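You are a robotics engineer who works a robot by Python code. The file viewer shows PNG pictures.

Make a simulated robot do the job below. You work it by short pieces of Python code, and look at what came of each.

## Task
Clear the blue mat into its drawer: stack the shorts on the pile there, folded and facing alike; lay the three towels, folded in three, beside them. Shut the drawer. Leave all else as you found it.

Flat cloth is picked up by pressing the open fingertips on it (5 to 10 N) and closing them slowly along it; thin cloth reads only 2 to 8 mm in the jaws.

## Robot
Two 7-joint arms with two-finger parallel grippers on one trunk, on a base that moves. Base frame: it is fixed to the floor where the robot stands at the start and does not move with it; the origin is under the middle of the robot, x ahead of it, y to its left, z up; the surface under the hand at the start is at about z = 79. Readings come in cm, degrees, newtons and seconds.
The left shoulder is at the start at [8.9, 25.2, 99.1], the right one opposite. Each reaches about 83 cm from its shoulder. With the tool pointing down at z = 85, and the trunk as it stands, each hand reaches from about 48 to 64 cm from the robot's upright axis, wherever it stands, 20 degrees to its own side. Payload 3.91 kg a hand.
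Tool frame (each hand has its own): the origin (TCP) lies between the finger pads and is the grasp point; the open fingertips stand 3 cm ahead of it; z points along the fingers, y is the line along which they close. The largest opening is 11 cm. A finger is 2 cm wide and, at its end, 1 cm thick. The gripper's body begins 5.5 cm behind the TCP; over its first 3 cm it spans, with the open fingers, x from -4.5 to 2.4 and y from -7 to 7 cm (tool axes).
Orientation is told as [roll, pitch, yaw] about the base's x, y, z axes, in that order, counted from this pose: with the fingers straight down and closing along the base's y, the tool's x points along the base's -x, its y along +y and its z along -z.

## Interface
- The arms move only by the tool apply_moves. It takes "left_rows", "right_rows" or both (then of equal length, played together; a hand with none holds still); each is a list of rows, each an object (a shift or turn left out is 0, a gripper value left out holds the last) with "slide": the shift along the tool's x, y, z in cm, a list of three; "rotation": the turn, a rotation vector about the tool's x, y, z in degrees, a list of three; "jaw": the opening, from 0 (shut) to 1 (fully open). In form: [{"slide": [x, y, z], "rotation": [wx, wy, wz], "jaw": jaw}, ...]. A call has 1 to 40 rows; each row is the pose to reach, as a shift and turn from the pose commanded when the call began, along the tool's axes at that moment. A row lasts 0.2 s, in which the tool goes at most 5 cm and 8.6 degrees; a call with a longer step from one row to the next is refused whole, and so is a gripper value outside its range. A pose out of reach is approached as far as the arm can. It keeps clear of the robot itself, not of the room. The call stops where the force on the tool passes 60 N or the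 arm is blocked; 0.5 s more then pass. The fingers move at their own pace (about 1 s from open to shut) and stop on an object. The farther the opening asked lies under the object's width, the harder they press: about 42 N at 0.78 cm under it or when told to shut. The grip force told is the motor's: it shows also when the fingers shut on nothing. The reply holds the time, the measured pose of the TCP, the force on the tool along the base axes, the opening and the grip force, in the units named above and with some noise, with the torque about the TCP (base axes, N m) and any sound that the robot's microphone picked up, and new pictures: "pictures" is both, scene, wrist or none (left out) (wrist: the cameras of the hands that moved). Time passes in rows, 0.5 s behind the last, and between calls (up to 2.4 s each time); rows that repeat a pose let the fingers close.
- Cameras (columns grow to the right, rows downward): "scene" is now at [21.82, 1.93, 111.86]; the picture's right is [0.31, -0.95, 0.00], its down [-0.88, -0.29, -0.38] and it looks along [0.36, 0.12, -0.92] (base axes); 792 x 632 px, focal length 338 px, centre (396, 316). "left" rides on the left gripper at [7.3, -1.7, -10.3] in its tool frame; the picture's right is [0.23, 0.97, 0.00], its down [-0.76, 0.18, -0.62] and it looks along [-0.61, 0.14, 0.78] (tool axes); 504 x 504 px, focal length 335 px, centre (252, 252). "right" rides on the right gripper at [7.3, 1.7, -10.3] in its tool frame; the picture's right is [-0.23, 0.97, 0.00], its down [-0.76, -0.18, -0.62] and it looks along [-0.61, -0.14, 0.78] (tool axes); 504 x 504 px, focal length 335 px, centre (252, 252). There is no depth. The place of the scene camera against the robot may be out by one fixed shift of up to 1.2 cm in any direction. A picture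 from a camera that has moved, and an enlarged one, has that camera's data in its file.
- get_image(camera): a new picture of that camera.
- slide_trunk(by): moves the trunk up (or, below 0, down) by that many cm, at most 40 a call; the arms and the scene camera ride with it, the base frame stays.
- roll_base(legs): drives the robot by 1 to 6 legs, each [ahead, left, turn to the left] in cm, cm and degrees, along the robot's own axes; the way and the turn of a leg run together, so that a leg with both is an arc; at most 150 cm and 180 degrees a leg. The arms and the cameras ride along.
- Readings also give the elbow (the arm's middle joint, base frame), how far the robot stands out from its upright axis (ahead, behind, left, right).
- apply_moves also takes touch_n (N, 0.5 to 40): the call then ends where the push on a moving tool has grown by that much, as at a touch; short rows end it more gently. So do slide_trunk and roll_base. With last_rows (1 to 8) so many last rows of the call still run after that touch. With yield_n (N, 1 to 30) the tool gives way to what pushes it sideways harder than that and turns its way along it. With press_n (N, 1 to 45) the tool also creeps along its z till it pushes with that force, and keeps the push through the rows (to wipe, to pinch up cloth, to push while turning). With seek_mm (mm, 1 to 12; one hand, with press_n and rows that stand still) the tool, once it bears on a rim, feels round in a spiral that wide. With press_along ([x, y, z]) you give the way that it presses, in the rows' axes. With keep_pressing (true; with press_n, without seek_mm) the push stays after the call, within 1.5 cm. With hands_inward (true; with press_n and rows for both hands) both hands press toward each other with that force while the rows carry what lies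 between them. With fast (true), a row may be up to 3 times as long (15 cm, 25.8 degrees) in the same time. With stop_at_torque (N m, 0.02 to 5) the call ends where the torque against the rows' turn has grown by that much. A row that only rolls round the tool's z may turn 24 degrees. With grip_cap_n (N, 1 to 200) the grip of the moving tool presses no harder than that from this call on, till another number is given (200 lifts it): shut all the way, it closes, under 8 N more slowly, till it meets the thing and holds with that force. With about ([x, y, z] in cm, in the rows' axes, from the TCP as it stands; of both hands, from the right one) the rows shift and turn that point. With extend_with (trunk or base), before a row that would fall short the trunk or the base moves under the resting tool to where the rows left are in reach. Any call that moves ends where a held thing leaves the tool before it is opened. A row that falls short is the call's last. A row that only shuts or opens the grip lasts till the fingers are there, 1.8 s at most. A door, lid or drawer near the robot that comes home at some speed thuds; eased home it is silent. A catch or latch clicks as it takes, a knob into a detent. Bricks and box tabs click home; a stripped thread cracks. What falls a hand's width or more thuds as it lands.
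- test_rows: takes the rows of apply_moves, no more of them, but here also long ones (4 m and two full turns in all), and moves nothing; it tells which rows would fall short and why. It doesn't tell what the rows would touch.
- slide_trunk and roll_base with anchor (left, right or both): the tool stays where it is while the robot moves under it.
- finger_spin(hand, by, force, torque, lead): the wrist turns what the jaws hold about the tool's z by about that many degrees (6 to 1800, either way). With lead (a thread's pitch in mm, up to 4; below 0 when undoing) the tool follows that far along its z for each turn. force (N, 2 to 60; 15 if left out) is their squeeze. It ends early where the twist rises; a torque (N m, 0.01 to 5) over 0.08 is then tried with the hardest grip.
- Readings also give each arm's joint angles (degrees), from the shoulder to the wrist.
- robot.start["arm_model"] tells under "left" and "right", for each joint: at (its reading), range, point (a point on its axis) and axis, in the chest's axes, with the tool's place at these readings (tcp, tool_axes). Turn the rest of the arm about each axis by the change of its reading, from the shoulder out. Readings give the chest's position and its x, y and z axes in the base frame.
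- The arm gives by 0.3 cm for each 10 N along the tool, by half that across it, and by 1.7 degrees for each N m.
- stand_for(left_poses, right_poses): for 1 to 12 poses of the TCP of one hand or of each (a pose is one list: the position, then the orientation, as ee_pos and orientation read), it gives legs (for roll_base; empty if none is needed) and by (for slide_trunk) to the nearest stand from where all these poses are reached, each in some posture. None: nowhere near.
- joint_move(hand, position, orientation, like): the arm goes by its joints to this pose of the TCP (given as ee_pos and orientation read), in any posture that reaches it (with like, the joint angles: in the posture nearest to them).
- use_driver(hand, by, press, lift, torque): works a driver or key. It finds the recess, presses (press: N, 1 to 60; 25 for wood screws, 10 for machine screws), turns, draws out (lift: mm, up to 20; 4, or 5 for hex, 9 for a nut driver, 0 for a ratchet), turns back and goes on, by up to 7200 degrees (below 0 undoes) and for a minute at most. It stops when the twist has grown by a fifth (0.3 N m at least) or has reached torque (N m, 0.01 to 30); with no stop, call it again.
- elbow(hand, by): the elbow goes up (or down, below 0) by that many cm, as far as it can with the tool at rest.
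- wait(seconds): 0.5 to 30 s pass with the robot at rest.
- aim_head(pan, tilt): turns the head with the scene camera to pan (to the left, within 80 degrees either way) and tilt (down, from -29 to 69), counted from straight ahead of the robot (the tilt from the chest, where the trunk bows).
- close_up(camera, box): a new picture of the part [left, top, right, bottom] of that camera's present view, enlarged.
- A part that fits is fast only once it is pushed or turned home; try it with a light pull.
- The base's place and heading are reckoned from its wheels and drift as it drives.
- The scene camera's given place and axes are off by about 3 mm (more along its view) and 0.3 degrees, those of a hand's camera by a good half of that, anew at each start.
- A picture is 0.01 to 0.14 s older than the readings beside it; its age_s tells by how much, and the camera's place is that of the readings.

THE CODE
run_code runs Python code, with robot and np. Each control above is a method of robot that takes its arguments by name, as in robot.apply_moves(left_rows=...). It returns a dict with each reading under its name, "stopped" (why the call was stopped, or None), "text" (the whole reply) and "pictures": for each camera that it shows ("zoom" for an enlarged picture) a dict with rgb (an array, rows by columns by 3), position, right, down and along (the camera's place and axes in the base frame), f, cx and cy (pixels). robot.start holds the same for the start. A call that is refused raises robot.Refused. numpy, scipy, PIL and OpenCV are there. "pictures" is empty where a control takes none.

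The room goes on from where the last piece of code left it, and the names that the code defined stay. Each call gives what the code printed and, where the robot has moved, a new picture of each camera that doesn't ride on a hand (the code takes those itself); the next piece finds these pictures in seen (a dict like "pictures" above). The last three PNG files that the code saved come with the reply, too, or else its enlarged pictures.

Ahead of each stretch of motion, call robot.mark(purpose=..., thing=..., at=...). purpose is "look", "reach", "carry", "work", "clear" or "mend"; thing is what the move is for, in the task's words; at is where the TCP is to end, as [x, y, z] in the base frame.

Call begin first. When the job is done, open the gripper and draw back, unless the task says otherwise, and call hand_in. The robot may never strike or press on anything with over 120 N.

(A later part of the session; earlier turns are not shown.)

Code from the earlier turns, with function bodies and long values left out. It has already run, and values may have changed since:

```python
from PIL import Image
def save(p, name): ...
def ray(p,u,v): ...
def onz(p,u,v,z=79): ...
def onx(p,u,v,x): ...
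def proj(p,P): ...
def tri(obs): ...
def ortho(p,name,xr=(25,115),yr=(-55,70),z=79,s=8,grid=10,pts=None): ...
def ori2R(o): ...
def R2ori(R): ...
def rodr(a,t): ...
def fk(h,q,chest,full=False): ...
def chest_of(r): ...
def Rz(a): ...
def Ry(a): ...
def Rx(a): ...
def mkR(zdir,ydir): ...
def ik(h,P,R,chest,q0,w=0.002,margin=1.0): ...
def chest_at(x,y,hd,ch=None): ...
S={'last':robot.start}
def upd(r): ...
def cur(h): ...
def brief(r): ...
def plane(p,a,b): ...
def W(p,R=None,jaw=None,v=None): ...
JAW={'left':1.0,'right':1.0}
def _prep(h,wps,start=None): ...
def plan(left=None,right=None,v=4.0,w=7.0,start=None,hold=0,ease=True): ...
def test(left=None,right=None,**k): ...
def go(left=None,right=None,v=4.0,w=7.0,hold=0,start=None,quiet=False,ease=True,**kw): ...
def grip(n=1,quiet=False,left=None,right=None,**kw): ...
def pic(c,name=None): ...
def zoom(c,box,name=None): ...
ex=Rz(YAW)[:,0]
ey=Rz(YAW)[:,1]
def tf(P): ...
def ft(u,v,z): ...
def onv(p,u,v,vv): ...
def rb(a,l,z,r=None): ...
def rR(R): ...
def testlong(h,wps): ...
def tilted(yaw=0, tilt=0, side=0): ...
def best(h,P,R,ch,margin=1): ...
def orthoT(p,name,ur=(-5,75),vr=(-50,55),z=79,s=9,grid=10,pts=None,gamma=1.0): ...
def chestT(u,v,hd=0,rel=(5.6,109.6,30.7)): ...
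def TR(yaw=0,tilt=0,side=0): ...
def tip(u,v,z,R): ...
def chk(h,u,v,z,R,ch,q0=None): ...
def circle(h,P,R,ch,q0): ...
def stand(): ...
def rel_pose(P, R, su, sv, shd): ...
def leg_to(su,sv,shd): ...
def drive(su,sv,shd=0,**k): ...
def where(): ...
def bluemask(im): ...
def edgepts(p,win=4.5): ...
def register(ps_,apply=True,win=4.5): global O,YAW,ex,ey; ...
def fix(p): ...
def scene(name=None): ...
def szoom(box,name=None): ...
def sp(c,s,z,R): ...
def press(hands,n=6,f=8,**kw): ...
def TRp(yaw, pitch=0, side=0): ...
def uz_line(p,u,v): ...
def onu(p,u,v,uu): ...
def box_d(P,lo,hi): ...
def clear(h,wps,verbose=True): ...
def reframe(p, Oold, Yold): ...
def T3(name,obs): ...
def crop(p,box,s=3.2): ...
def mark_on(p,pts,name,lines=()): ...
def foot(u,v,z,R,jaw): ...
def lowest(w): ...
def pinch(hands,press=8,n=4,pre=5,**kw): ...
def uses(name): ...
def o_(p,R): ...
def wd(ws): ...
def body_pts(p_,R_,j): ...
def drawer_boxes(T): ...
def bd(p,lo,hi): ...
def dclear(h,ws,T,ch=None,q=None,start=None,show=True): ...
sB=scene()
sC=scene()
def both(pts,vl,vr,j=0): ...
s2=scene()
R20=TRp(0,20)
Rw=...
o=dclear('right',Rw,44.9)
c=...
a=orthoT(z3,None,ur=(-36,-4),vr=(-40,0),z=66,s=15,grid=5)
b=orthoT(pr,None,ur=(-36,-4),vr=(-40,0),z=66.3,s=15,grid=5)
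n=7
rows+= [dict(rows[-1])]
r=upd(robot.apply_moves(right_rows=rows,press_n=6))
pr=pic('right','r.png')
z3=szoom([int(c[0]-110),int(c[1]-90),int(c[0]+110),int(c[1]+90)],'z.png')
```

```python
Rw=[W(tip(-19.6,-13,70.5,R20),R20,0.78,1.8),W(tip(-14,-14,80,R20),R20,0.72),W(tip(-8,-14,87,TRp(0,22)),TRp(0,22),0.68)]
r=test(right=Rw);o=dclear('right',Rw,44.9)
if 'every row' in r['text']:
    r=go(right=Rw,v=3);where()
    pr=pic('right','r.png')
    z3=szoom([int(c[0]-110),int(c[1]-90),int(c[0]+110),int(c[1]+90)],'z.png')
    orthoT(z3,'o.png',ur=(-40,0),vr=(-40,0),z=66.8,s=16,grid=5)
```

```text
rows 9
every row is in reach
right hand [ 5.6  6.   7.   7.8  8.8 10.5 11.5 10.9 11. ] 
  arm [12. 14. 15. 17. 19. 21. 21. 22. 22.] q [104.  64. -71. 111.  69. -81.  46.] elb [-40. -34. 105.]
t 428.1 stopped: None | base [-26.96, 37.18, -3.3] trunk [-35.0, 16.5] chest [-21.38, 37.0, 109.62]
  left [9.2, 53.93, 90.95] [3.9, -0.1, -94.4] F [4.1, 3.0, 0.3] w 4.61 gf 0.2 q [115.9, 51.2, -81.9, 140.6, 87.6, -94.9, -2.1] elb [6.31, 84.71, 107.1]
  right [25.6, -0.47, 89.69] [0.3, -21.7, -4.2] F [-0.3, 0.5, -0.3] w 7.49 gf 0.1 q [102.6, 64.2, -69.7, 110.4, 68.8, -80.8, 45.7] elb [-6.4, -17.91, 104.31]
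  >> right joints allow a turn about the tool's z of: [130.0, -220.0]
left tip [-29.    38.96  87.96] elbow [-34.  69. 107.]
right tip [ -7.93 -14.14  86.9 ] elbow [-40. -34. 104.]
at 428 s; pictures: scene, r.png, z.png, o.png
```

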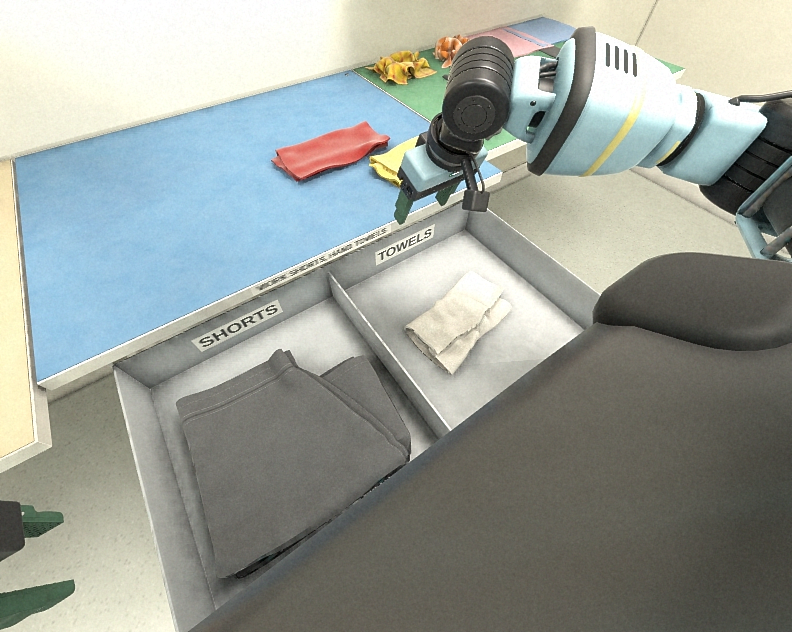

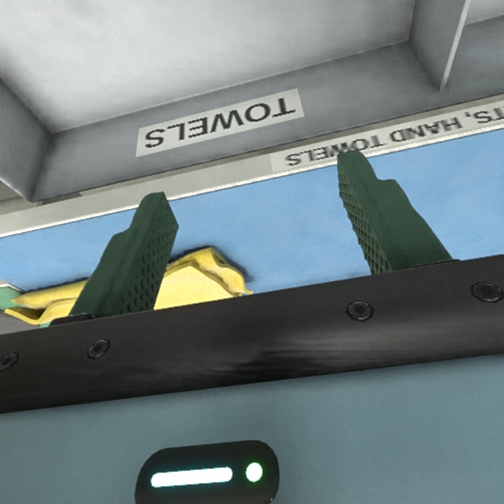

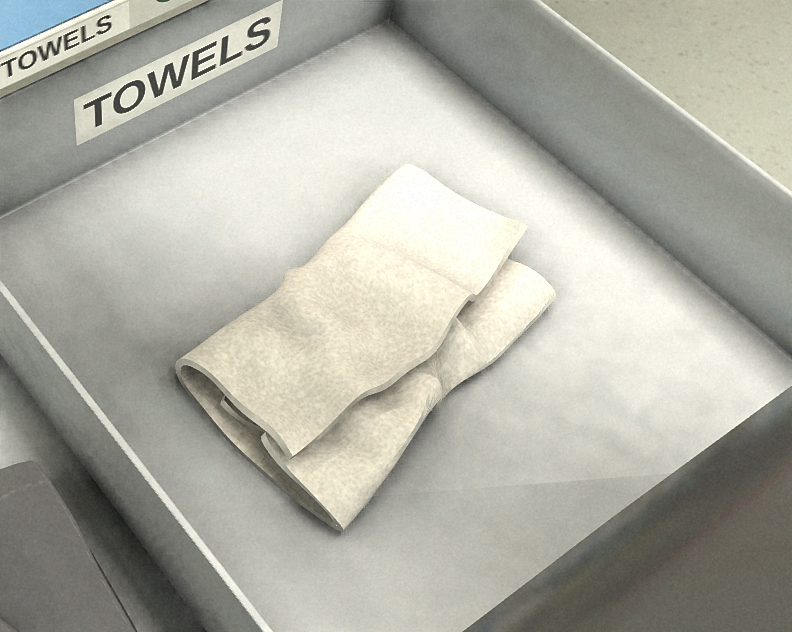

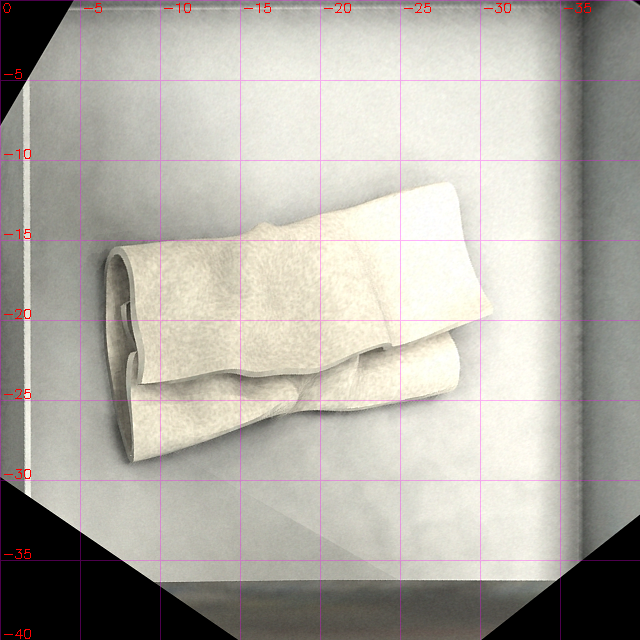

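```python
ch=chest_of(S['last']);qL=np.array(S['last']['left_joint angles']);qR=np.array(S['last']['right_joint angles'])
for yw,pt,sd in ((-90,12,-12),(-90,15,-15),(-70,15,-15),(-60,18,-12),(-90,20,-10)):
    Rl=TRp(yw,pt,sd);print(yw,pt,sd,lowest(W(tip(-20.3,-10,66.3,Rl),Rl)))
    q=chk('left',-22,10,80,Rl,ch,qL);q=chk('left',-20.3,-10,66.0,Rl,ch,q)
q=chk('right',-16.8,-26.3,66.8,TRp(101,0),ch,qR);q=chk('right',-19.9,-29.8,66.8,TRp(90,0),ch,q)
# check the drawer's heights by triangulating the divider's back top corner from two stands
T3('divider back top',[(sB,455,317),(sC,497,245)])
T3('back right top',[(sB,621,311),(s2,699,241)])
T3('back right floor',[(sB,605,340),(s2,667,270)])
```

```text
-90 12 -12 [-28.9  -6.2  72.5]
left (-22, 10, 80) [107.   5. -90. 105.  62. -82.  11.] err 0.0 0.0 elb [-25.  45. 101.] wr [-27.  14. 101.]
left (-20.3, -10, 66.0) [ 86. -22. -90.  59.  44. -66.  -4.] err 4.1 6.2 elb [-33.  30.  91.] wr [-26.   0.  87.]
-90 15 -15 [-29.3  -6.   71.9]
left (-22, 10, 80) [105.   6. -90. 108.  57. -81.  14.] err 0.0 0.0 elb [-25.  46. 100.] wr [-28.  15. 101.]
left (-20.3, -10, 66.0) [ 84. -22. -90.  60.  39. -64.  -2.] err 3.3 5.0 elb [-33.  30.  91.] wr [-27.   0.  86.]
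-70 15 -15 [-29.6  -8.5  72.4]
left (-22, 10, 80) [103.   6. -88. 108.  55. -84.  32.] err 0.0 0.0 elb [-25.  46.  98.] wr [-28.  15. 101.]
left (-20.3, -10, 66.0) [ 84. -22. -90.  60.  39. -64.  18.] err 3.3 5.0 elb [-33.  30.  91.] wr [-27.   0.  86.]
-60 18 -12 [-29.8 -10.2  72.3]
left (-22, 10, 80) [102.   4. -88. 108.  52. -88.  43.] err 0.0 0.0 elb [-25.  45.  98.] wr [-29.  14. 100.]
left (-20.3, -10, 66.0) [ 83. -22. -90.  61.  35. -67.  29.] err 3.9 6.0 elb [-33.  30.  90.] wr [-28.   0.  86.]
-90 20 -10 [-29.8  -6.7  71.4]
left (-22, 10, 80) [107.   3. -93. 108.  54. -87.  17.] err 0.0 0.0 elb [-25.  44. 101.] wr [-30.  14. 100.]
left (-20.3, -10, 66.0) [ 82. -22. -90.  62.  32. -69.  -0.] err 4.3 6.7 elb [-34.  30.  90.] wr [-29.  -0.  86.]
right (-16.8, -26.3, 66.8) [ 88.  69. -83.  91.  78. -68. -77.] err 0.0 0.0 elb [-44. -35. 101.] wr [-17. -26.  89.]
right (-19.9, -29.8, 66.8) [ 86.  75. -83.  93.  79. -64. -70.] err 0.0 0.0 elb [-47. -37. 103.] wr [-20. -30.  89.]
divider back top [ 1.   0.3 72.6] 0.5
back right top [ -0.6 -35.7  76. ] 1.1
back right floor [ -0.1 -36.4  66.5] 0.1
at 428 s; pictures: none, as the robot has not moved
```

```python
chB=chestT(-64.3,0)
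for yw,pt,sd in ((-90,0,0),(-90,0,-8)):
    Rl=TRp(yw,pt,sd);q=chk('left',-24,5,82,Rl,chB,qL);q=chk('left',-20.3,-10,66.0,Rl,chB,q)
q=chk('right',-16.8,-26.3,66.8,TRp(101,0),chB,qR);q=chk('right',-19.9,-29.8,66.8,TRp(90,0),chB,q)
robot.mark(purpose="mend",thing="white towel (straighten)",at=[float(a) for a in tip(-16.8,-26.3,67,TRp(100,0))])
r=drive(-64.6,0,0)
r=upd(robot.aim_head(pan=0,tilt=60))
s4=scene();register(s4);where();print(stand())
c=proj(s4,ft(-20,-19,66))
z4=szoom([int(c[0]-115),int(c[1]-110),int(c[0]+115),int(c[1]+110)],'z.png')
orthoT(z4,'o.png',ur=(-40,0),vr=(-40,0),z=67.3,s=16,grid=5)
```

```text
left (-24, 5, 82) [111.  24. -88. 116.  81. -92.   2.] err 0.0 0.0 elb [-26.  36. 103.] wr [-24.   5. 104.]
left (-20.3, -10, 66.0) [ 98.  -5. -98.  74.  69. -78.  -7.] err 0.0 0.0 elb [-27.  19.  95.] wr [-20. -10.  88.]
left (-24, 5, 82) [108.  29. -86. 120.  80. -86.  -0.] err 0.0 0.0 elb [-27.  39. 102.] wr [-24.   8. 104.]
left (-20.3, -10, 66.0) [ 96.   1. -96.  80.  67. -72.  -8.] err 0.0 0.0 elb [-27.  23.  94.] wr [-20.  -7.  88.]
right (-16.8, -26.3, 66.8) [ 95.  50. -90. 102.  69. -74. -46.] err 0.0 0.0 elb [-36. -49.  98.] wr [-17. -26.  89.]
right (-19.9, -29.8, 66.8) [ 93.  58. -90. 109.  67. -73. -36.] err 0.0 0.0 elb [-39. -52.  99.] wr [-20. -30.  89.]
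t 430.5 stopped: None | base [-28.74, 18.06, -3.7] trunk [-35.0, 16.4] chest [-23.28, 17.58, 109.62]
  left [7.47, 34.22, 90.95] [3.9, -0.1, -94.9] F [4.0, 3.2, 0.0] w 4.61 gf 0.0 q [115.9, 51.3, -81.9, 140.6, 87.6, -94.9, -2.1] elb [4.9, 65.0, 107.11]
  right [23.34, -20.3, 89.75] [0.3, -21.7, -4.7] F [-0.4, 0.6, 0.2] w 7.49 gf 0.0 q [102.6, 64.2, -69.8, 110.5, 68.7, -80.8, 45.7] elb [-8.81, -37.51, 104.3]
  stand [-64.5   0.5   0.3]
register du 0.03 dv 0.62 dyaw -0.05 {'L': (40, 65), 'R': (43, 48), 'F': (70, 83), 'B': (53, 86)}
left tip [-29.4   18.44  87.96] elbow [-34.  49. 107.]
right tip [ -8.77 -34.81  86.91] elbow [-41. -54. 104.]
(np.float64(-64.56828497763203), np.float64(-0.18630757664620576), np.float64(0.36326259457204024))
at 432 s; pictures: scene, z.png, o.png
```

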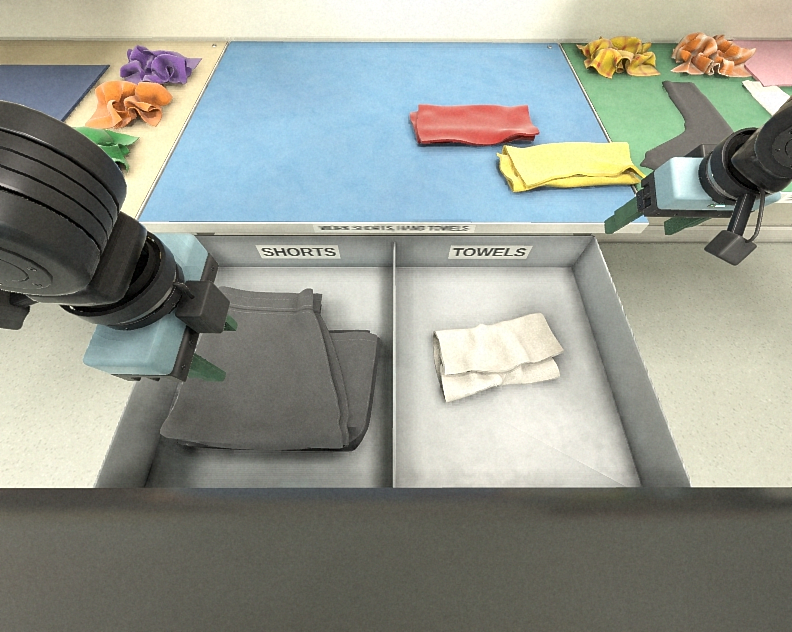

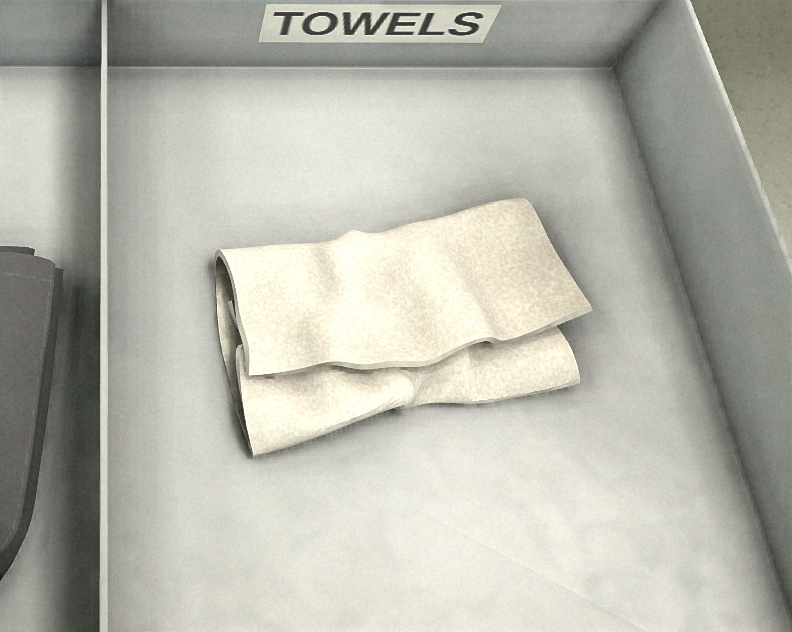

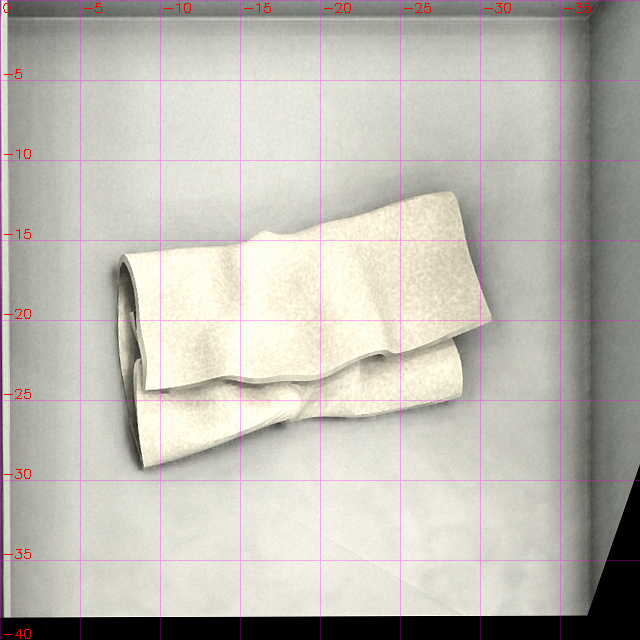

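```python
T3('back right floor',[(s4,573.3,267),(s2,667,270)])
T3('back right top',[(s4,595,237),(s2,699,241)])
T3('divider top back',[(s4,395,243),(s2,497,247)])
RLm=TRp(-80,0,-6);RRm=TRp(100,0,0)
Lw=[W(tip(-24,2,84,TRp(-84,2,-3)),TRp(-84,2,-3),0.35),W(tip(-21.3,-9.3,75,RLm),RLm,0.3),W(tip(-21,-10.6,68.0,RLm),RLm,0.3,v=2)]
Rw=[W(tip(-14,-30,82,TRp(55,8)),TRp(55,8),0.45),W(tip(-17.2,-26.7,74,TRp(92,1)),TRp(92,1),0.3),W(tip(-17.4,-26.4,68.5,RRm),RRm,0.3,v=2)]
r=test(left=Lw,right=Rw)
o1=dclear('left',Lw,44.9);o2=dclear('right',Rw,44.9)
```

```text
back right floor [  1.8 -39.5  64. ] 0.2
back right top [  2.3 -39.9  72.6] 0.2
divider top back [ 1.  -0.4 72. ] 0.7
rows 19
every row is in reach
left hand [16.3 17.  14.3 11.8 10.   8.1  6.5  6.9  7.6  7.9  7.2  6.1  5.4] 
  arm [27. 26. 25. 25. 24. 24. 21. 19. 16. 15. 13. 11. 11.] q [ 98.  -1. -96.  81.  69. -75.   4.] elb [-27.  21.  96.]
right hand [11.5 11.4 11.4 11.2 11.1 11.  10.7 10.4 10.2 10.  10.  10.1 10.4 10.8 10.6 10.1  8.2  7.3] 
  arm [25. 25. 25. 24. 24. 24. 24. 24. 23. 22. 22. 21. 19. 18. 17. 15. 14. 13.] q [ 94.  51. -87. 105.  69. -77. -44.] elb [-36. -49.  98.]
at 432 s; pictures: scene
```

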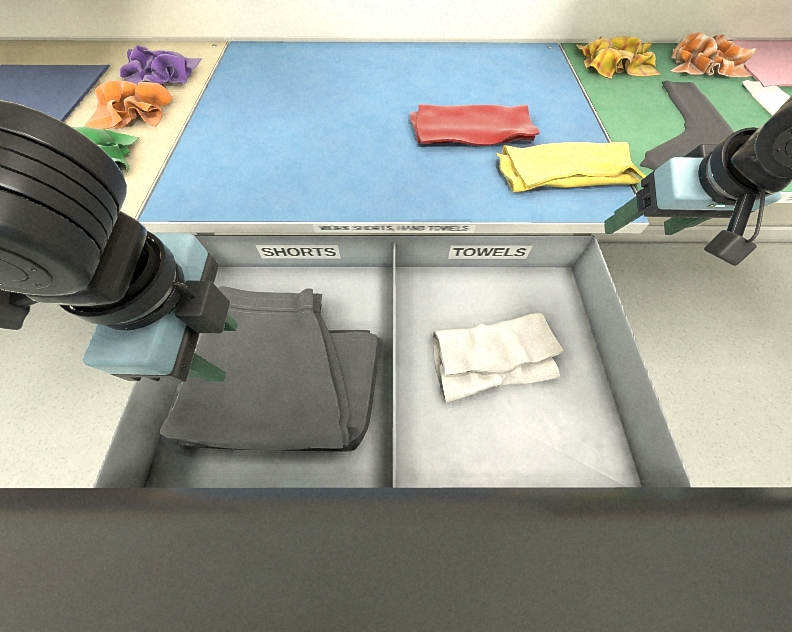

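```python
r=go(left=Lw,right=Rw,quiet=True);print(r['stopped'],r['left_force'],r['right_force'])
r=press(['left','right'],n=6,f=5)
pl=pic('left','l.png');pr=pic('right','r.png')
```

```text
None [3.5, 2.2, 0.6] [0.8, 1.4, 0.4]
t 437.8 stopped: None | base [-28.74, 18.02, -3.7] trunk [-35.0, 16.4] chest [-23.29, 17.49, 109.7]
  left [13.99, 4.81, 70.08] [-1.0, -6.0, -84.3] F [3.6, 2.4, 0.6] w 3.36 gf 0.0 q [96.6, -1.0, -95.5, 79.6, 67.7, -75.1, 3.0] elb [10.11, 36.91, 94.81]
  right [16.43, -11.48, 70.39] [-0.1, 0.1, 96.1] F [1.0, 1.4, 0.4] w 3.31 gf 0.1 q [92.1, 50.4, -86.3, 103.8, 67.5, -76.6, -44.6] elb [-4.31, -32.9, 97.6]
  >> left joints allow a turn about the tool's z of: [180.0, -200.0]
  >> right joints allow a turn about the tool's z of: [250.0, -130.0]
left tip [-21.01 -10.65  67.1 ] elbow [-27.  21.  95.]
right tip [-17.42 -26.42  67.39] elbow [-37. -49.  98.]
at 438 s; pictures: scene, l.png, r.png
```

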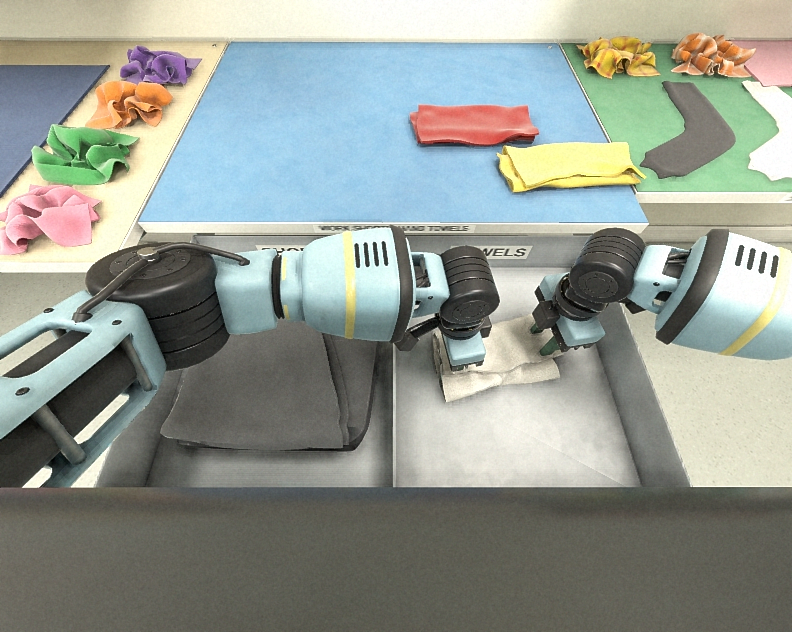

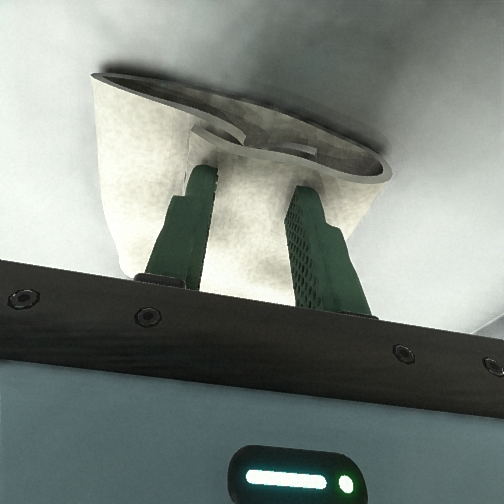

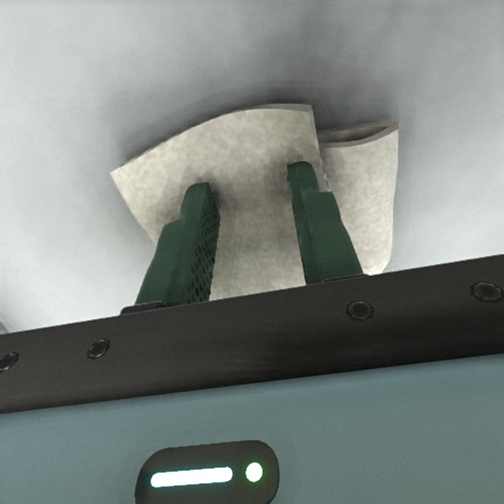

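```python
r=press(['left','right'],n=6,f=6)
if r['left_force'][2]<3 or r['right_force'][2]<3: r=press(['left','right'],n=4,f=6)
pl_,Rl_=cur('left');pr_,Rr_=cur('right')
Lw=[W(pl_+ex*0.3+ey*0.3,Rz(-10)@Rl_)];Rw=[W(pr_-ex*3.2-ey*3.4,Rz(-10)@Rr_)]
r=go(left=Lw,right=Rw,v=0.7,press_n=6);where()
pl=pic('left','l.png');pr=pic('right','r.png')
z4=szoom([int(c[0]-115),int(c[1]-110),int(c[0]+115),int(c[1]+110)],'z.png')
```

```text
t 439.3 stopped: None | base [-28.74, 18.02, -3.7] trunk [-35.0, 16.4] chest [-23.32, 17.51, 109.7]
  left [14.02, 4.76, 69.3] [-1.0, -6.1, -84.2] F [3.4, 2.5, 1.5] w 3.36 gf 0.0 q [95.8, -1.4, -95.9, 78.4, 67.2, -74.4, 2.5] elb [9.81, 36.7, 94.39]
  right [16.45, -11.49, 69.58] [-0.2, 0.1, 96.0] F [0.2, 0.9, 4.6] w 3.31 gf 0.0 q [91.3, 50.0, -86.5, 102.8, 66.8, -75.8, -44.9] elb [-4.19, -32.72, 97.19]
  >> left joints allow a turn about the tool's z of: [180.0, -200.0]
  >> right joints allow a turn about the tool's z of: [260.0, -130.0]
left tip [-20.97 -10.71  66.32] elbow [-27.  21.  94.]
right tip [-17.39 -26.42  66.58] elbow [-36. -49.  97.]
t 440.3 stopped: None | base [-28.74, 18.02, -3.7] trunk [-35.0, 16.4] chest [-23.34, 17.52, 109.71]
  left [13.97, 4.7, 69.04] [-1.0, -6.1, -84.3] F [4.1, 2.5, 4.0] w 3.34 gf 0.0 q [95.6, -1.5, -96.0, 78.0, 67.0, -74.2, 2.4] elb [9.79, 36.61, 94.3]
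  right [16.47, -11.48, 69.5] [-0.2, 0.1, 96.0] F [0.0, 0.3, 6.5] w 3.31 gf 0.0 q [91.2, 49.9, -86.5, 102.6, 66.7, -75.7, -44.9] elb [-4.19, -32.72, 97.19]
  >> left joints allow a turn about the tool's z of: [180.0, -200.0]
  >> right joints allow a turn about the tool's z of: [260.0, -130.0]
left tip [-21.02 -10.77  66.06] elbow [-27.  21.  94.]
right tip [-17.37 -26.41  66.5 ] elbow [-36. -49.  97.]
t 442.4 stopped: None | base [-28.74, 18.02, -3.7] trunk [-35.0, 16.4] chest [-23.34, 17.53, 109.7]
  left [14.2, 4.82, 68.96] [-1.1, -6.1, -93.7] F [3.0, 1.3, 6.0] w 3.34 gf 0.0 q [96.0, -1.6, -96.2, 76.8, 68.9, -73.8, -8.3] elb [9.8, 36.49, 94.49]
  right [13.07, -14.52, 69.47] [-0.1, -0.2, 86.3] F [2.1, 3.7, 5.5] w 3.31 gf 0.0 q [88.2, 57.4, -85.4, 108.9, 65.7, -74.2, -36.1] elb [-7.8, -35.31, 97.88]
  >> left joints allow a turn about the tool's z of: [160.0, -210.0]
  >> right joints allow a turn about the tool's z of: [250.0, -140.0]
left tip [-20.86 -10.63  65.98] elbow [-27.  21.  94.]
right tip [-20.55 -29.67  66.47] elbow [-40. -52.  98.]
at 442 s; pictures: scene, l.png, r.png, z.png
```

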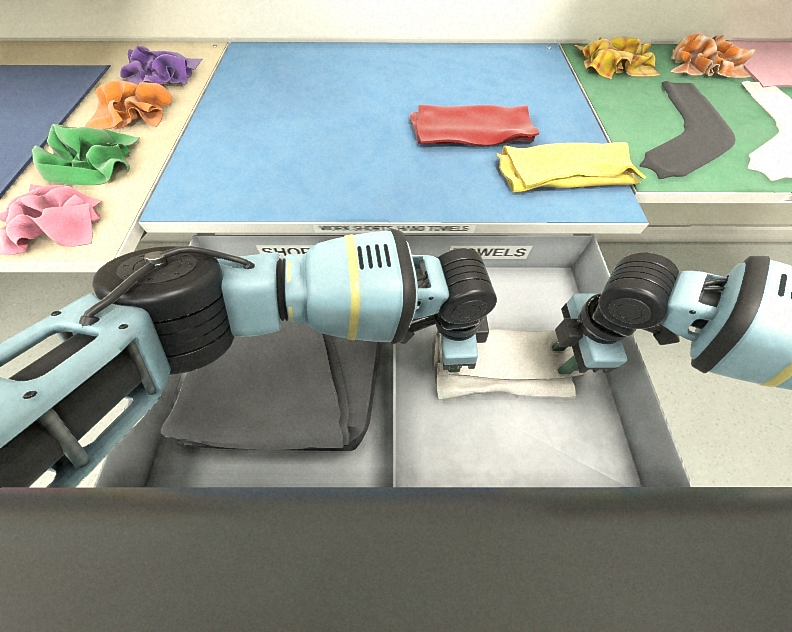

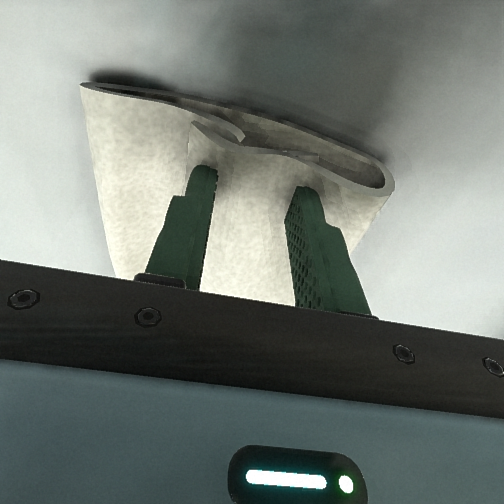

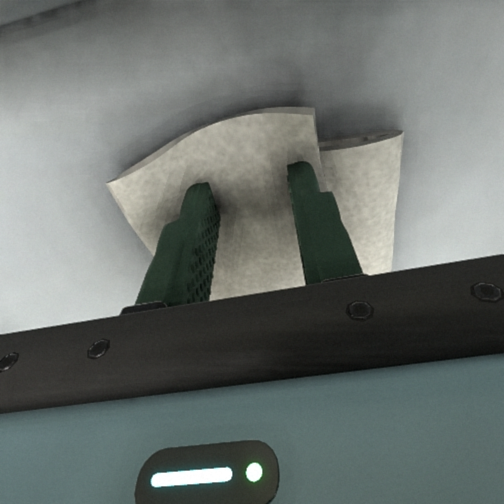

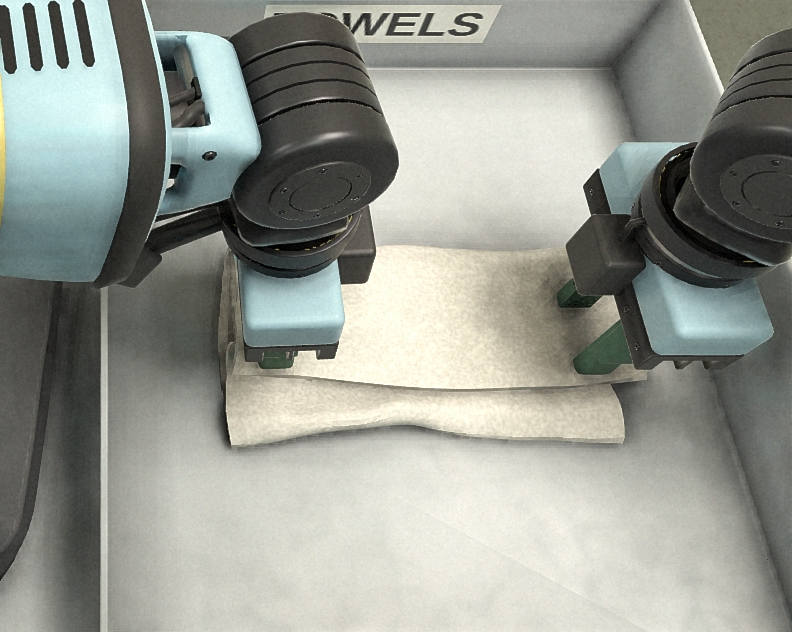

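```python
qR=np.array([102.6,64.2,-69.8,110.5,68.7,-80.8,45.7])
for hd,su,sv in ((36,-64.6,0),(42,-64.6,0)):
    chT=chestT(su,sv,hd);print('heading',hd,'shoulder',tf(fk('right',qR,chT,True)[2][1]).round(1))
    q=qR.copy()
    for u,v,z,pt in [(4,-14,90,25),(20,-11,87,28),(28.5,-10,80.5,28),(27,-10,90,28),(15,-14,100,26),(-7,-25,92,18),(-7.5,-25,85,18),(-7,-17,74,20),(-6.5,-12,66.8,22),(0,-20,86,10),(15,-28,80.5,3),(12,-28,99,5)]:
        q=chk('right',u,v,z,TRp(0,pt),chT,q)
zr=szoom([400,90,560,170],'z.png')
orthoT(zr,'o.png',ur=(14,42),vr=(-36,2),z=81,s=20,grid=5)
```

```text
heading 36 shoulder [-43.9 -16.1 108.6]
right (4, -14, 90) [103.  88. -69. 117.  68. -82.  66.] err 0.0 0.0 elb [-21. -40. 108.] wr [ -5. -14. 110.]
right (20, -11, 87) [105.  67. -71.  77.  63. -73.  48.] err 0.0 0.0 elb [-14. -31. 105.] wr [ 10. -11. 106.]
right (28.5, -10, 80.5) [105.  46. -71.  34.  65. -60.  27.] err 0.0 0.0 elb [-11. -19. 103.] wr [ 18. -10. 100.]
right (27, -10, 90) [113.  53. -71.  48.  63. -73.  32.] err 0.0 0.0 elb [-11. -23. 107.] wr [ 17. -10. 109.]
right (15, -14, 100) [118.  73. -67.  87.  69. -93.  46.] err 0.0 0.0 elb [-16. -34. 109.] wr [  5. -14. 120.]
right (-7, -25, 92) [118. 114. -79. 132.  82. -85.  54.] err 0.0 0.0 elb [-34. -48. 110.] wr [-14. -25. 113.]
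right (-7.5, -25, 85) [115. 115. -91. 133.  72. -73.  58.] err 0.0 0.0 elb [-34. -48. 110.] wr [-14. -25. 106.]
right (-7, -17, 74) [ 105.   95. -105.  130.   49.  -63.   85.] err 0.0 0.0 elb [-24. -43. 108.] wr [-15. -17.  95.]
right (-6.5, -12, 66.8) [  97.   79. -108.  122.   36.  -61.  100.] err 0.0 0.0 elb [-19. -37. 104.] wr [-15. -12.  87.]
right (0, -20, 86) [116.  95. -87. 113.  81. -82.  55.] err 0.0 0.0 elb [-24. -43. 109.] wr [ -4. -20. 108.]
right (15, -28, 80.5) [110.  74. -87.  56.  91. -79.  18.] err 0.0 0.0 elb [-16. -34. 107.] wr [ 14. -28. 102.]
right (12, -28, 99) [ 130.   79.  -78.   67.   81. -105.   23.] err 0.0 0.0 elb [-18. -37. 111.] wr [ 10. -28. 121.]
heading 42 shoulder [-42.3 -13.8 108.6]
right (4, -14, 90) [104. 100. -73. 121.  70. -78.  66.] err 0.0 0.0 elb [-22. -40. 110.] wr [ -5. -14. 110.]
right (20, -11, 87) [105.  78. -74.  83.  66. -71.  50.] err 0.0 0.0 elb [-14. -31. 107.] wr [ 10. -11. 106.]
right (28.5, -10, 80.5) [103.  60. -74.  46.  68. -60.  32.] err 0.0 0.0 elb [-10. -22. 103.] wr [ 18. -10. 100.]
right (27, -10, 90) [111.  65. -72.  57.  66. -72.  35.] err 0.0 0.0 elb [-11. -24. 107.] wr [ 17. -10. 109.]
right (15, -14, 100) [118.  84. -67.  92.  71. -92.  46.] err 0.0 0.0 elb [-16. -34. 109.] wr [  5. -14. 120.]
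right (-7, -25, 92) [121. 125. -81. 133.  82. -85.  50.] err 0.0 0.0 elb [-36. -47. 109.] wr [-14. -25. 113.]
right (-7.5, -25, 85) [120. 126. -95. 135.  72. -74.  53.] err 0.0 0.0 elb [-36. -47. 109.] wr [-14. -25. 106.]
right (-7, -17, 74) [ 116.  106. -117.  133.   47.  -62.   82.] err 0.0 0.0 elb [-25. -43. 108.] wr [-15. -17.  95.]
right (-6.5, -12, 66.8) [ 108.   88. -123.  125.   33.  -57.  104.] err 0.0 0.0 elb [-18. -36. 106.] wr [-15. -12.  87.]
right (0, -20, 86) [126. 106. -95. 116.  81. -84.  53.] err 0.0 0.0 elb [-25. -42. 108.] wr [ -4. -20. 108.]
right (15, -28, 80.5) [118.  85. -99.  61.  95. -77.  18.] err 0.0 0.0 elb [-16. -34. 108.] wr [ 14. -28. 102.]
right (12, -28, 99) [ 136.   89.  -82.   71.   80. -107.   22.] err 0.0 0.0 elb [-18. -36. 110.] wr [ 10. -28. 121.]
at 442 s; pictures: z.png, o.png
```

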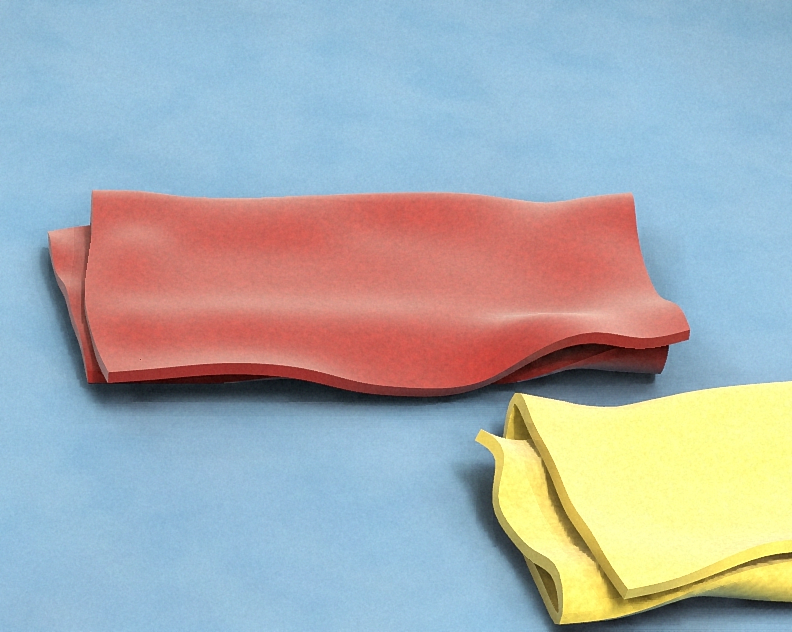

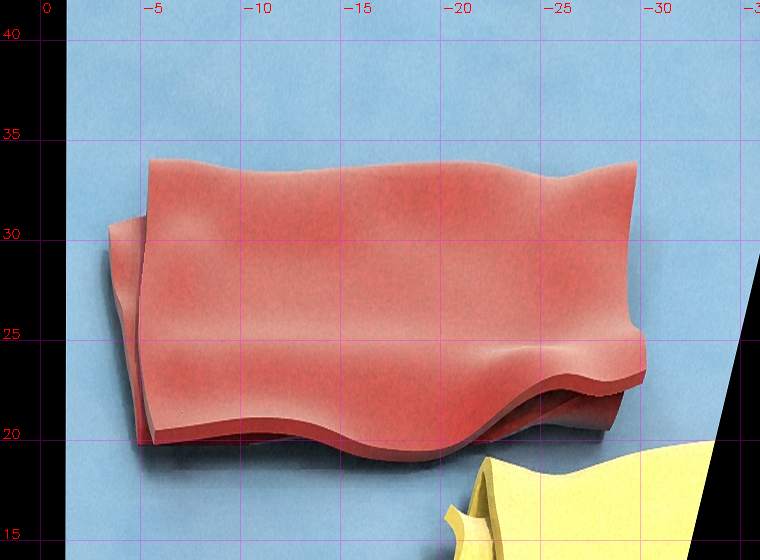

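```python
R24=TRp(0,24);RLk=TRp(-90,4)
Lw=[W(tip(-20.9,-10.3,70,TRp(-90,0,-6)),TRp(-90,0,-6),0.3,2),W(tip(-22.5,-5,80,TRp(-90,1,-4)),TRp(-90,1,-4),0.3),W(tip(-27,20,88,RLk),RLk,0.3)]
Rw=[W(tip(-20.5,-29.7,70.5,TRp(90,0)),TRp(90,0),0.3,2),W(tip(-17,-27,81,TRp(66,6)),TRp(66,6),0.4),W(tip(4,-14,90,R24),R24,0.68)]
r=test(left=Lw,right=Rw)
o1=dclear('left',Lw,44.9);o2=dclear('right',Rw,44.9)
if 'every row' in r['text'] and min(o1[0].min(),o2[0].min())>1.5:
    robot.mark(purpose="reach",thing="red towel",at=[float(a) for a in tip(26.5,-10.5,80.5,R24)])
    r=go(left=Lw,right=Rw);where()
    s5=scene()
    z5=szoom([int(c[0]-115),int(c[1]-110),int(c[0]+115),int(c[1]+110)],'z.png')
    orthoT(z5,'o.png',ur=(-40,0),vr=(-40,0),z=67.3,s=16,grid=5)
```

```text
rows 17
every row is in reach
left hand [ 4.1  6.1  8.3  7.1  6.7  7.2  8.5 10.2 12.1 14.8 17.9 18.3 18.1] 
  arm [10. 11. 14. 17. 20. 22. 24. 24. 25. 25. 26. 26. 27.] q [115.  53. -81. 137.  87. -95.  -8.] elb [-35.  50. 107.]
right hand [ 5.9  7.6  7.9  8.2  9.7 11.6 13.  12.3 11.6 11.  10.7 10.5 10.6 10.5 10.3 10.5 10.6] 
  arm [11. 13. 15. 18. 20. 22. 22. 22. 23. 23. 23. 23. 23. 23. 23. 23. 24.] q [110.  23. -70.  77.  58. -87.  50.] elb [-26. -36. 104.]
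t 446.9 stopped: None | base [-28.74, 18.02, -3.7] trunk [-35.0, 16.4] chest [-23.27, 17.5, 109.68]
  left [10.27, 35.52, 90.87] [4.0, 0.2, -94.4] F [3.7, 2.7, 0.3] w 3.36 gf 0.0 q [114.8, 53.4, -80.9, 136.1, 86.6, -95.1, -8.4] elb [4.0, 65.91, 106.79]
  right [37.52, -0.71, 92.36] [-0.2, -24.0, -4.3] F [-0.3, 0.0, 0.0] w 7.51 gf 0.1 q [109.4, 22.8, -69.5, 77.5, 57.3, -88.0, 49.8] elb [7.28, -20.21, 103.51]
  >> left joints allow a turn about the tool's z of: [160.0, -180.0]
  >> right joints allow a turn about the tool's z of: [170.0, -230.0]
left tip [-26.69  20.04  87.88] elbow [-35.  50. 107.]
right tip [  4.07 -14.19  89.62] elbow [-26. -36. 104.]
at 447 s; pictures: scene, z.png, o.png
```

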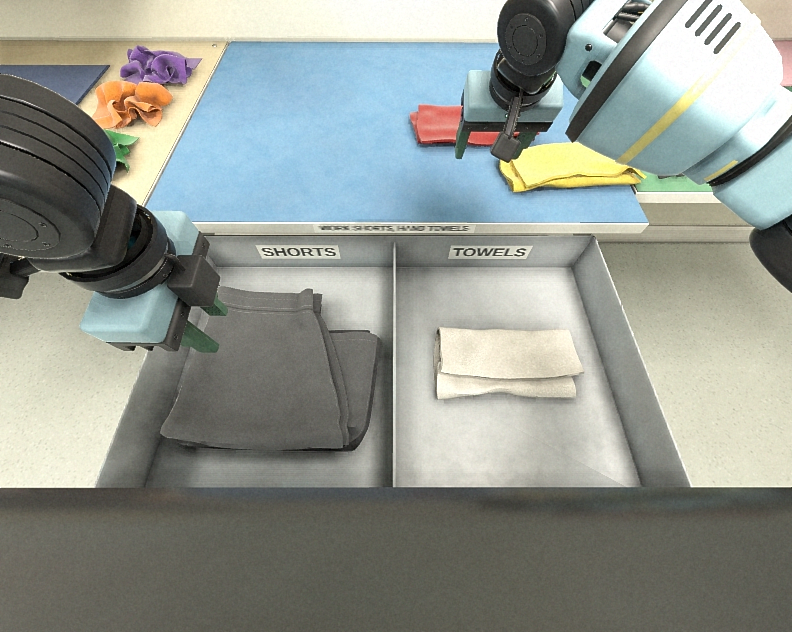

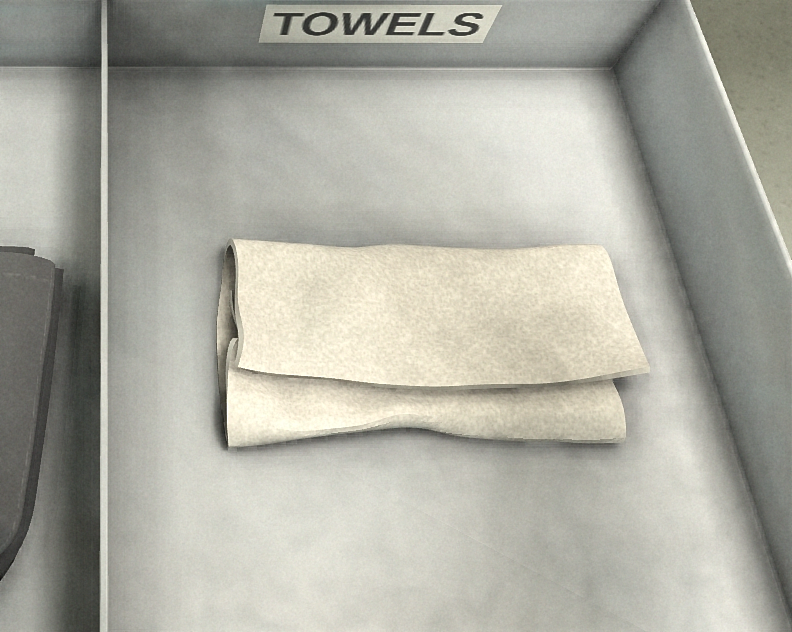

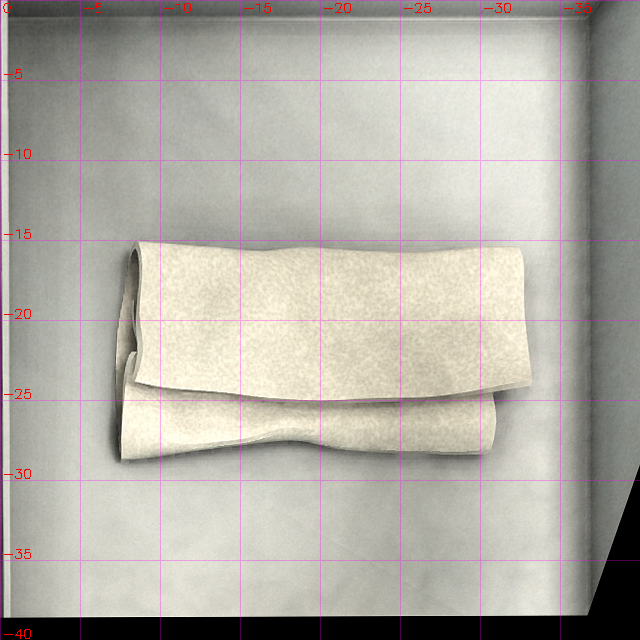

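```python
r=drive(-64.6,0,36,anchor='right')
r=upd(robot.aim_head(pan=-45,tilt=50))
s6=scene();register(s6);where();print(stand())
pr=pic('right','r.png')
orthoT(s6,'o.png',ur=(-10,72),vr=(-52,50),z=79,s=8,grid=10)
```

```text
t 452.4 stopped: None | base [-28.9, 18.05, 30.7] trunk [-35.0, 16.4] chest [-24.08, 20.93, 109.63]
  left [-6.86, 54.89, 90.85] [4.0, 0.2, -59.5] F [1.7, 4.4, 0.3] w 3.36 gf 0.0 q [114.8, 53.4, -80.9, 136.1, 86.7, -95.1, -8.4] elb [-29.41, 76.21, 106.81]
  right [37.31, -1.62, 92.38] [-0.4, -24.0, -4.7] F [-0.7, -0.2, 0.0] w 7.51 gf 0.0 q [93.3, 86.6, -59.5, 115.5, 68.1, -83.4, 64.9] elb [11.39, -25.71, 107.89]
  stand [-64.7  -0.2  34.8]
register du 0.54 dv -1.82 dyaw -0.45 {'L': (62, 65), 'R': (0, 20), 'F': (75, 87), 'B': (29, 85)}
left tip [-46.04  39.72  87.86] elbow [-70.  59. 107.]
right tip [  3.5  -13.27  89.65] elbow [-22. -39. 108.]
(np.float64(-65.28507671638314), np.float64(1.144139594429522), np.float64(35.211764309428965))
at 454 s; pictures: scene, r.png, o.png
```

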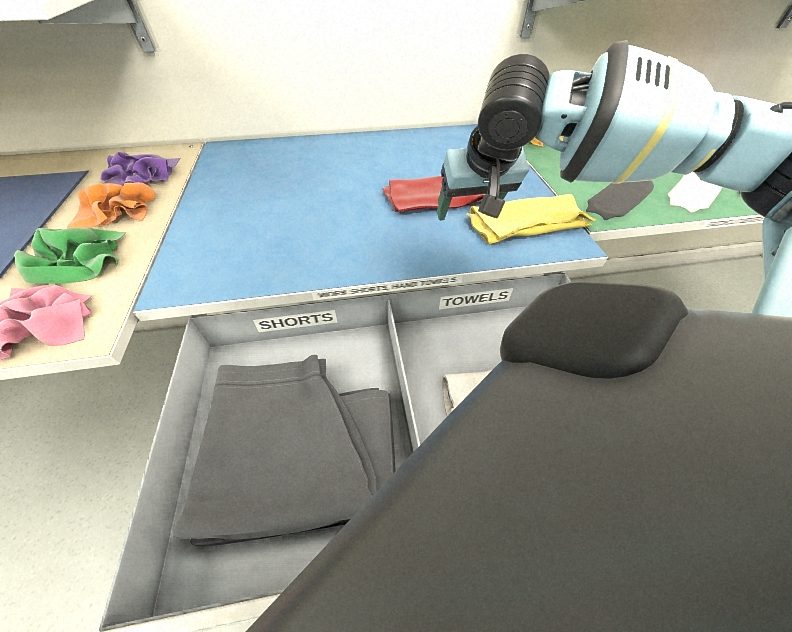

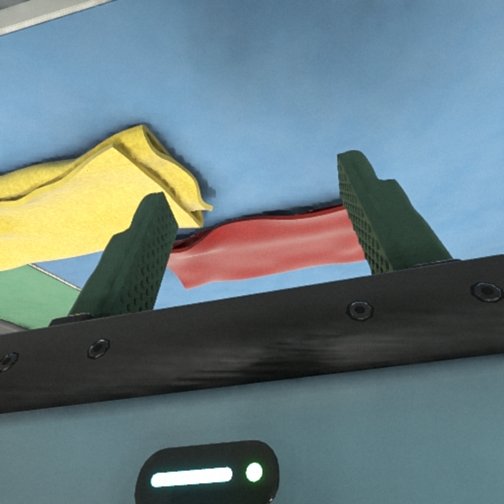

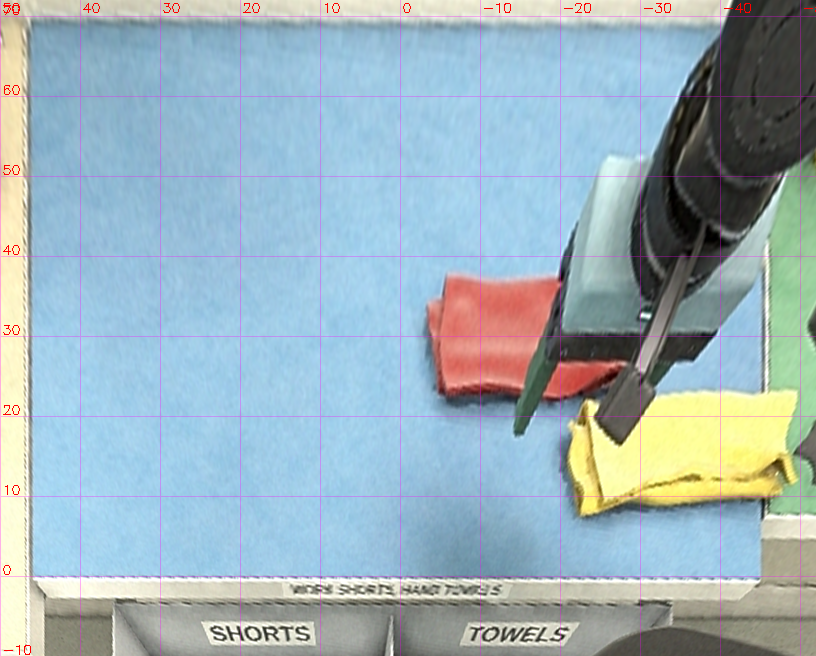

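```python
RD=TRp(0,25)
uD,vD=26.5,-10.4
Rw=[W(tip(17,-11.2,88.3,RD),RD,0.68),W(tip(uD-2.3,vD,85,RD),RD,0.68,v=2.5)]
r=test(right=Rw)
print(testlong('right',Rw+[W(tip(uD+.5,vD,79.8,RD),RD),W(tip(22,-12,98,RD),RD),W(tip(-7.5,-24,92,TRp(0,20)),TRp(0,20)),W(tip(-7.5,-24,84,TRp(0,20)),TRp(0,20)),W(tip(-7.5,-16,75,TRp(0,20)),TRp(0,20)),W(tip(-7.5,-11,66.5,TRp(0,20)),TRp(0,20))])['text'])
cl=clear('right',Rw)
if 'every row' in r['text'] and cl.min()>2.5:
    r=go(right=Rw);where()
    pr=pic('right','r0.png')
    mark_on(pr,[(uD,vD,81.3)],'r.png',lines=foot(uD,vD,81.3,RD,0.68))
    orthoT(pr,'o.png',ur=(14,42),vr=(-32,4),z=81.3,s=20,grid=5)
```

```text
rows 8
every row is in reach
every row is in reach
right shelf clearance [43. 41. 39. 38. 37. 36. 36. 36.] lowest elbow 103
t 456.0 stopped: None | base [-28.9, 18.05, 30.7] trunk [-35.0, 16.4] chest [-24.08, 20.92, 109.64]
  left [-6.86, 54.87, 90.86] [4.0, 0.2, -59.6] F [1.7, 4.4, 0.2] w 3.36 gf 0.0 q [114.8, 53.4, -80.9, 136.1, 86.7, -95.1, -8.4] elb [-29.41, 76.21, 106.81]
  right [58.09, -0.47, 87.71] [0.1, -25.0, -4.9] F [-0.6, -0.6, -0.1] w 7.51 gf 0.0 q [101.9, 54.3, -59.8, 53.5, 59.3, -73.7, 32.6] elb [21.4, -11.0, 103.09]
  >> right joints allow a turn about the tool's z of: [140.0, -200.0]
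left tip [-46.04  39.71  87.87] elbow [-70.  59. 107.]
right tip [ 24.16 -10.48  84.99] elbow [-13. -24. 103.]
at 456 s; pictures: scene, r0.png, r.png, o.png
```

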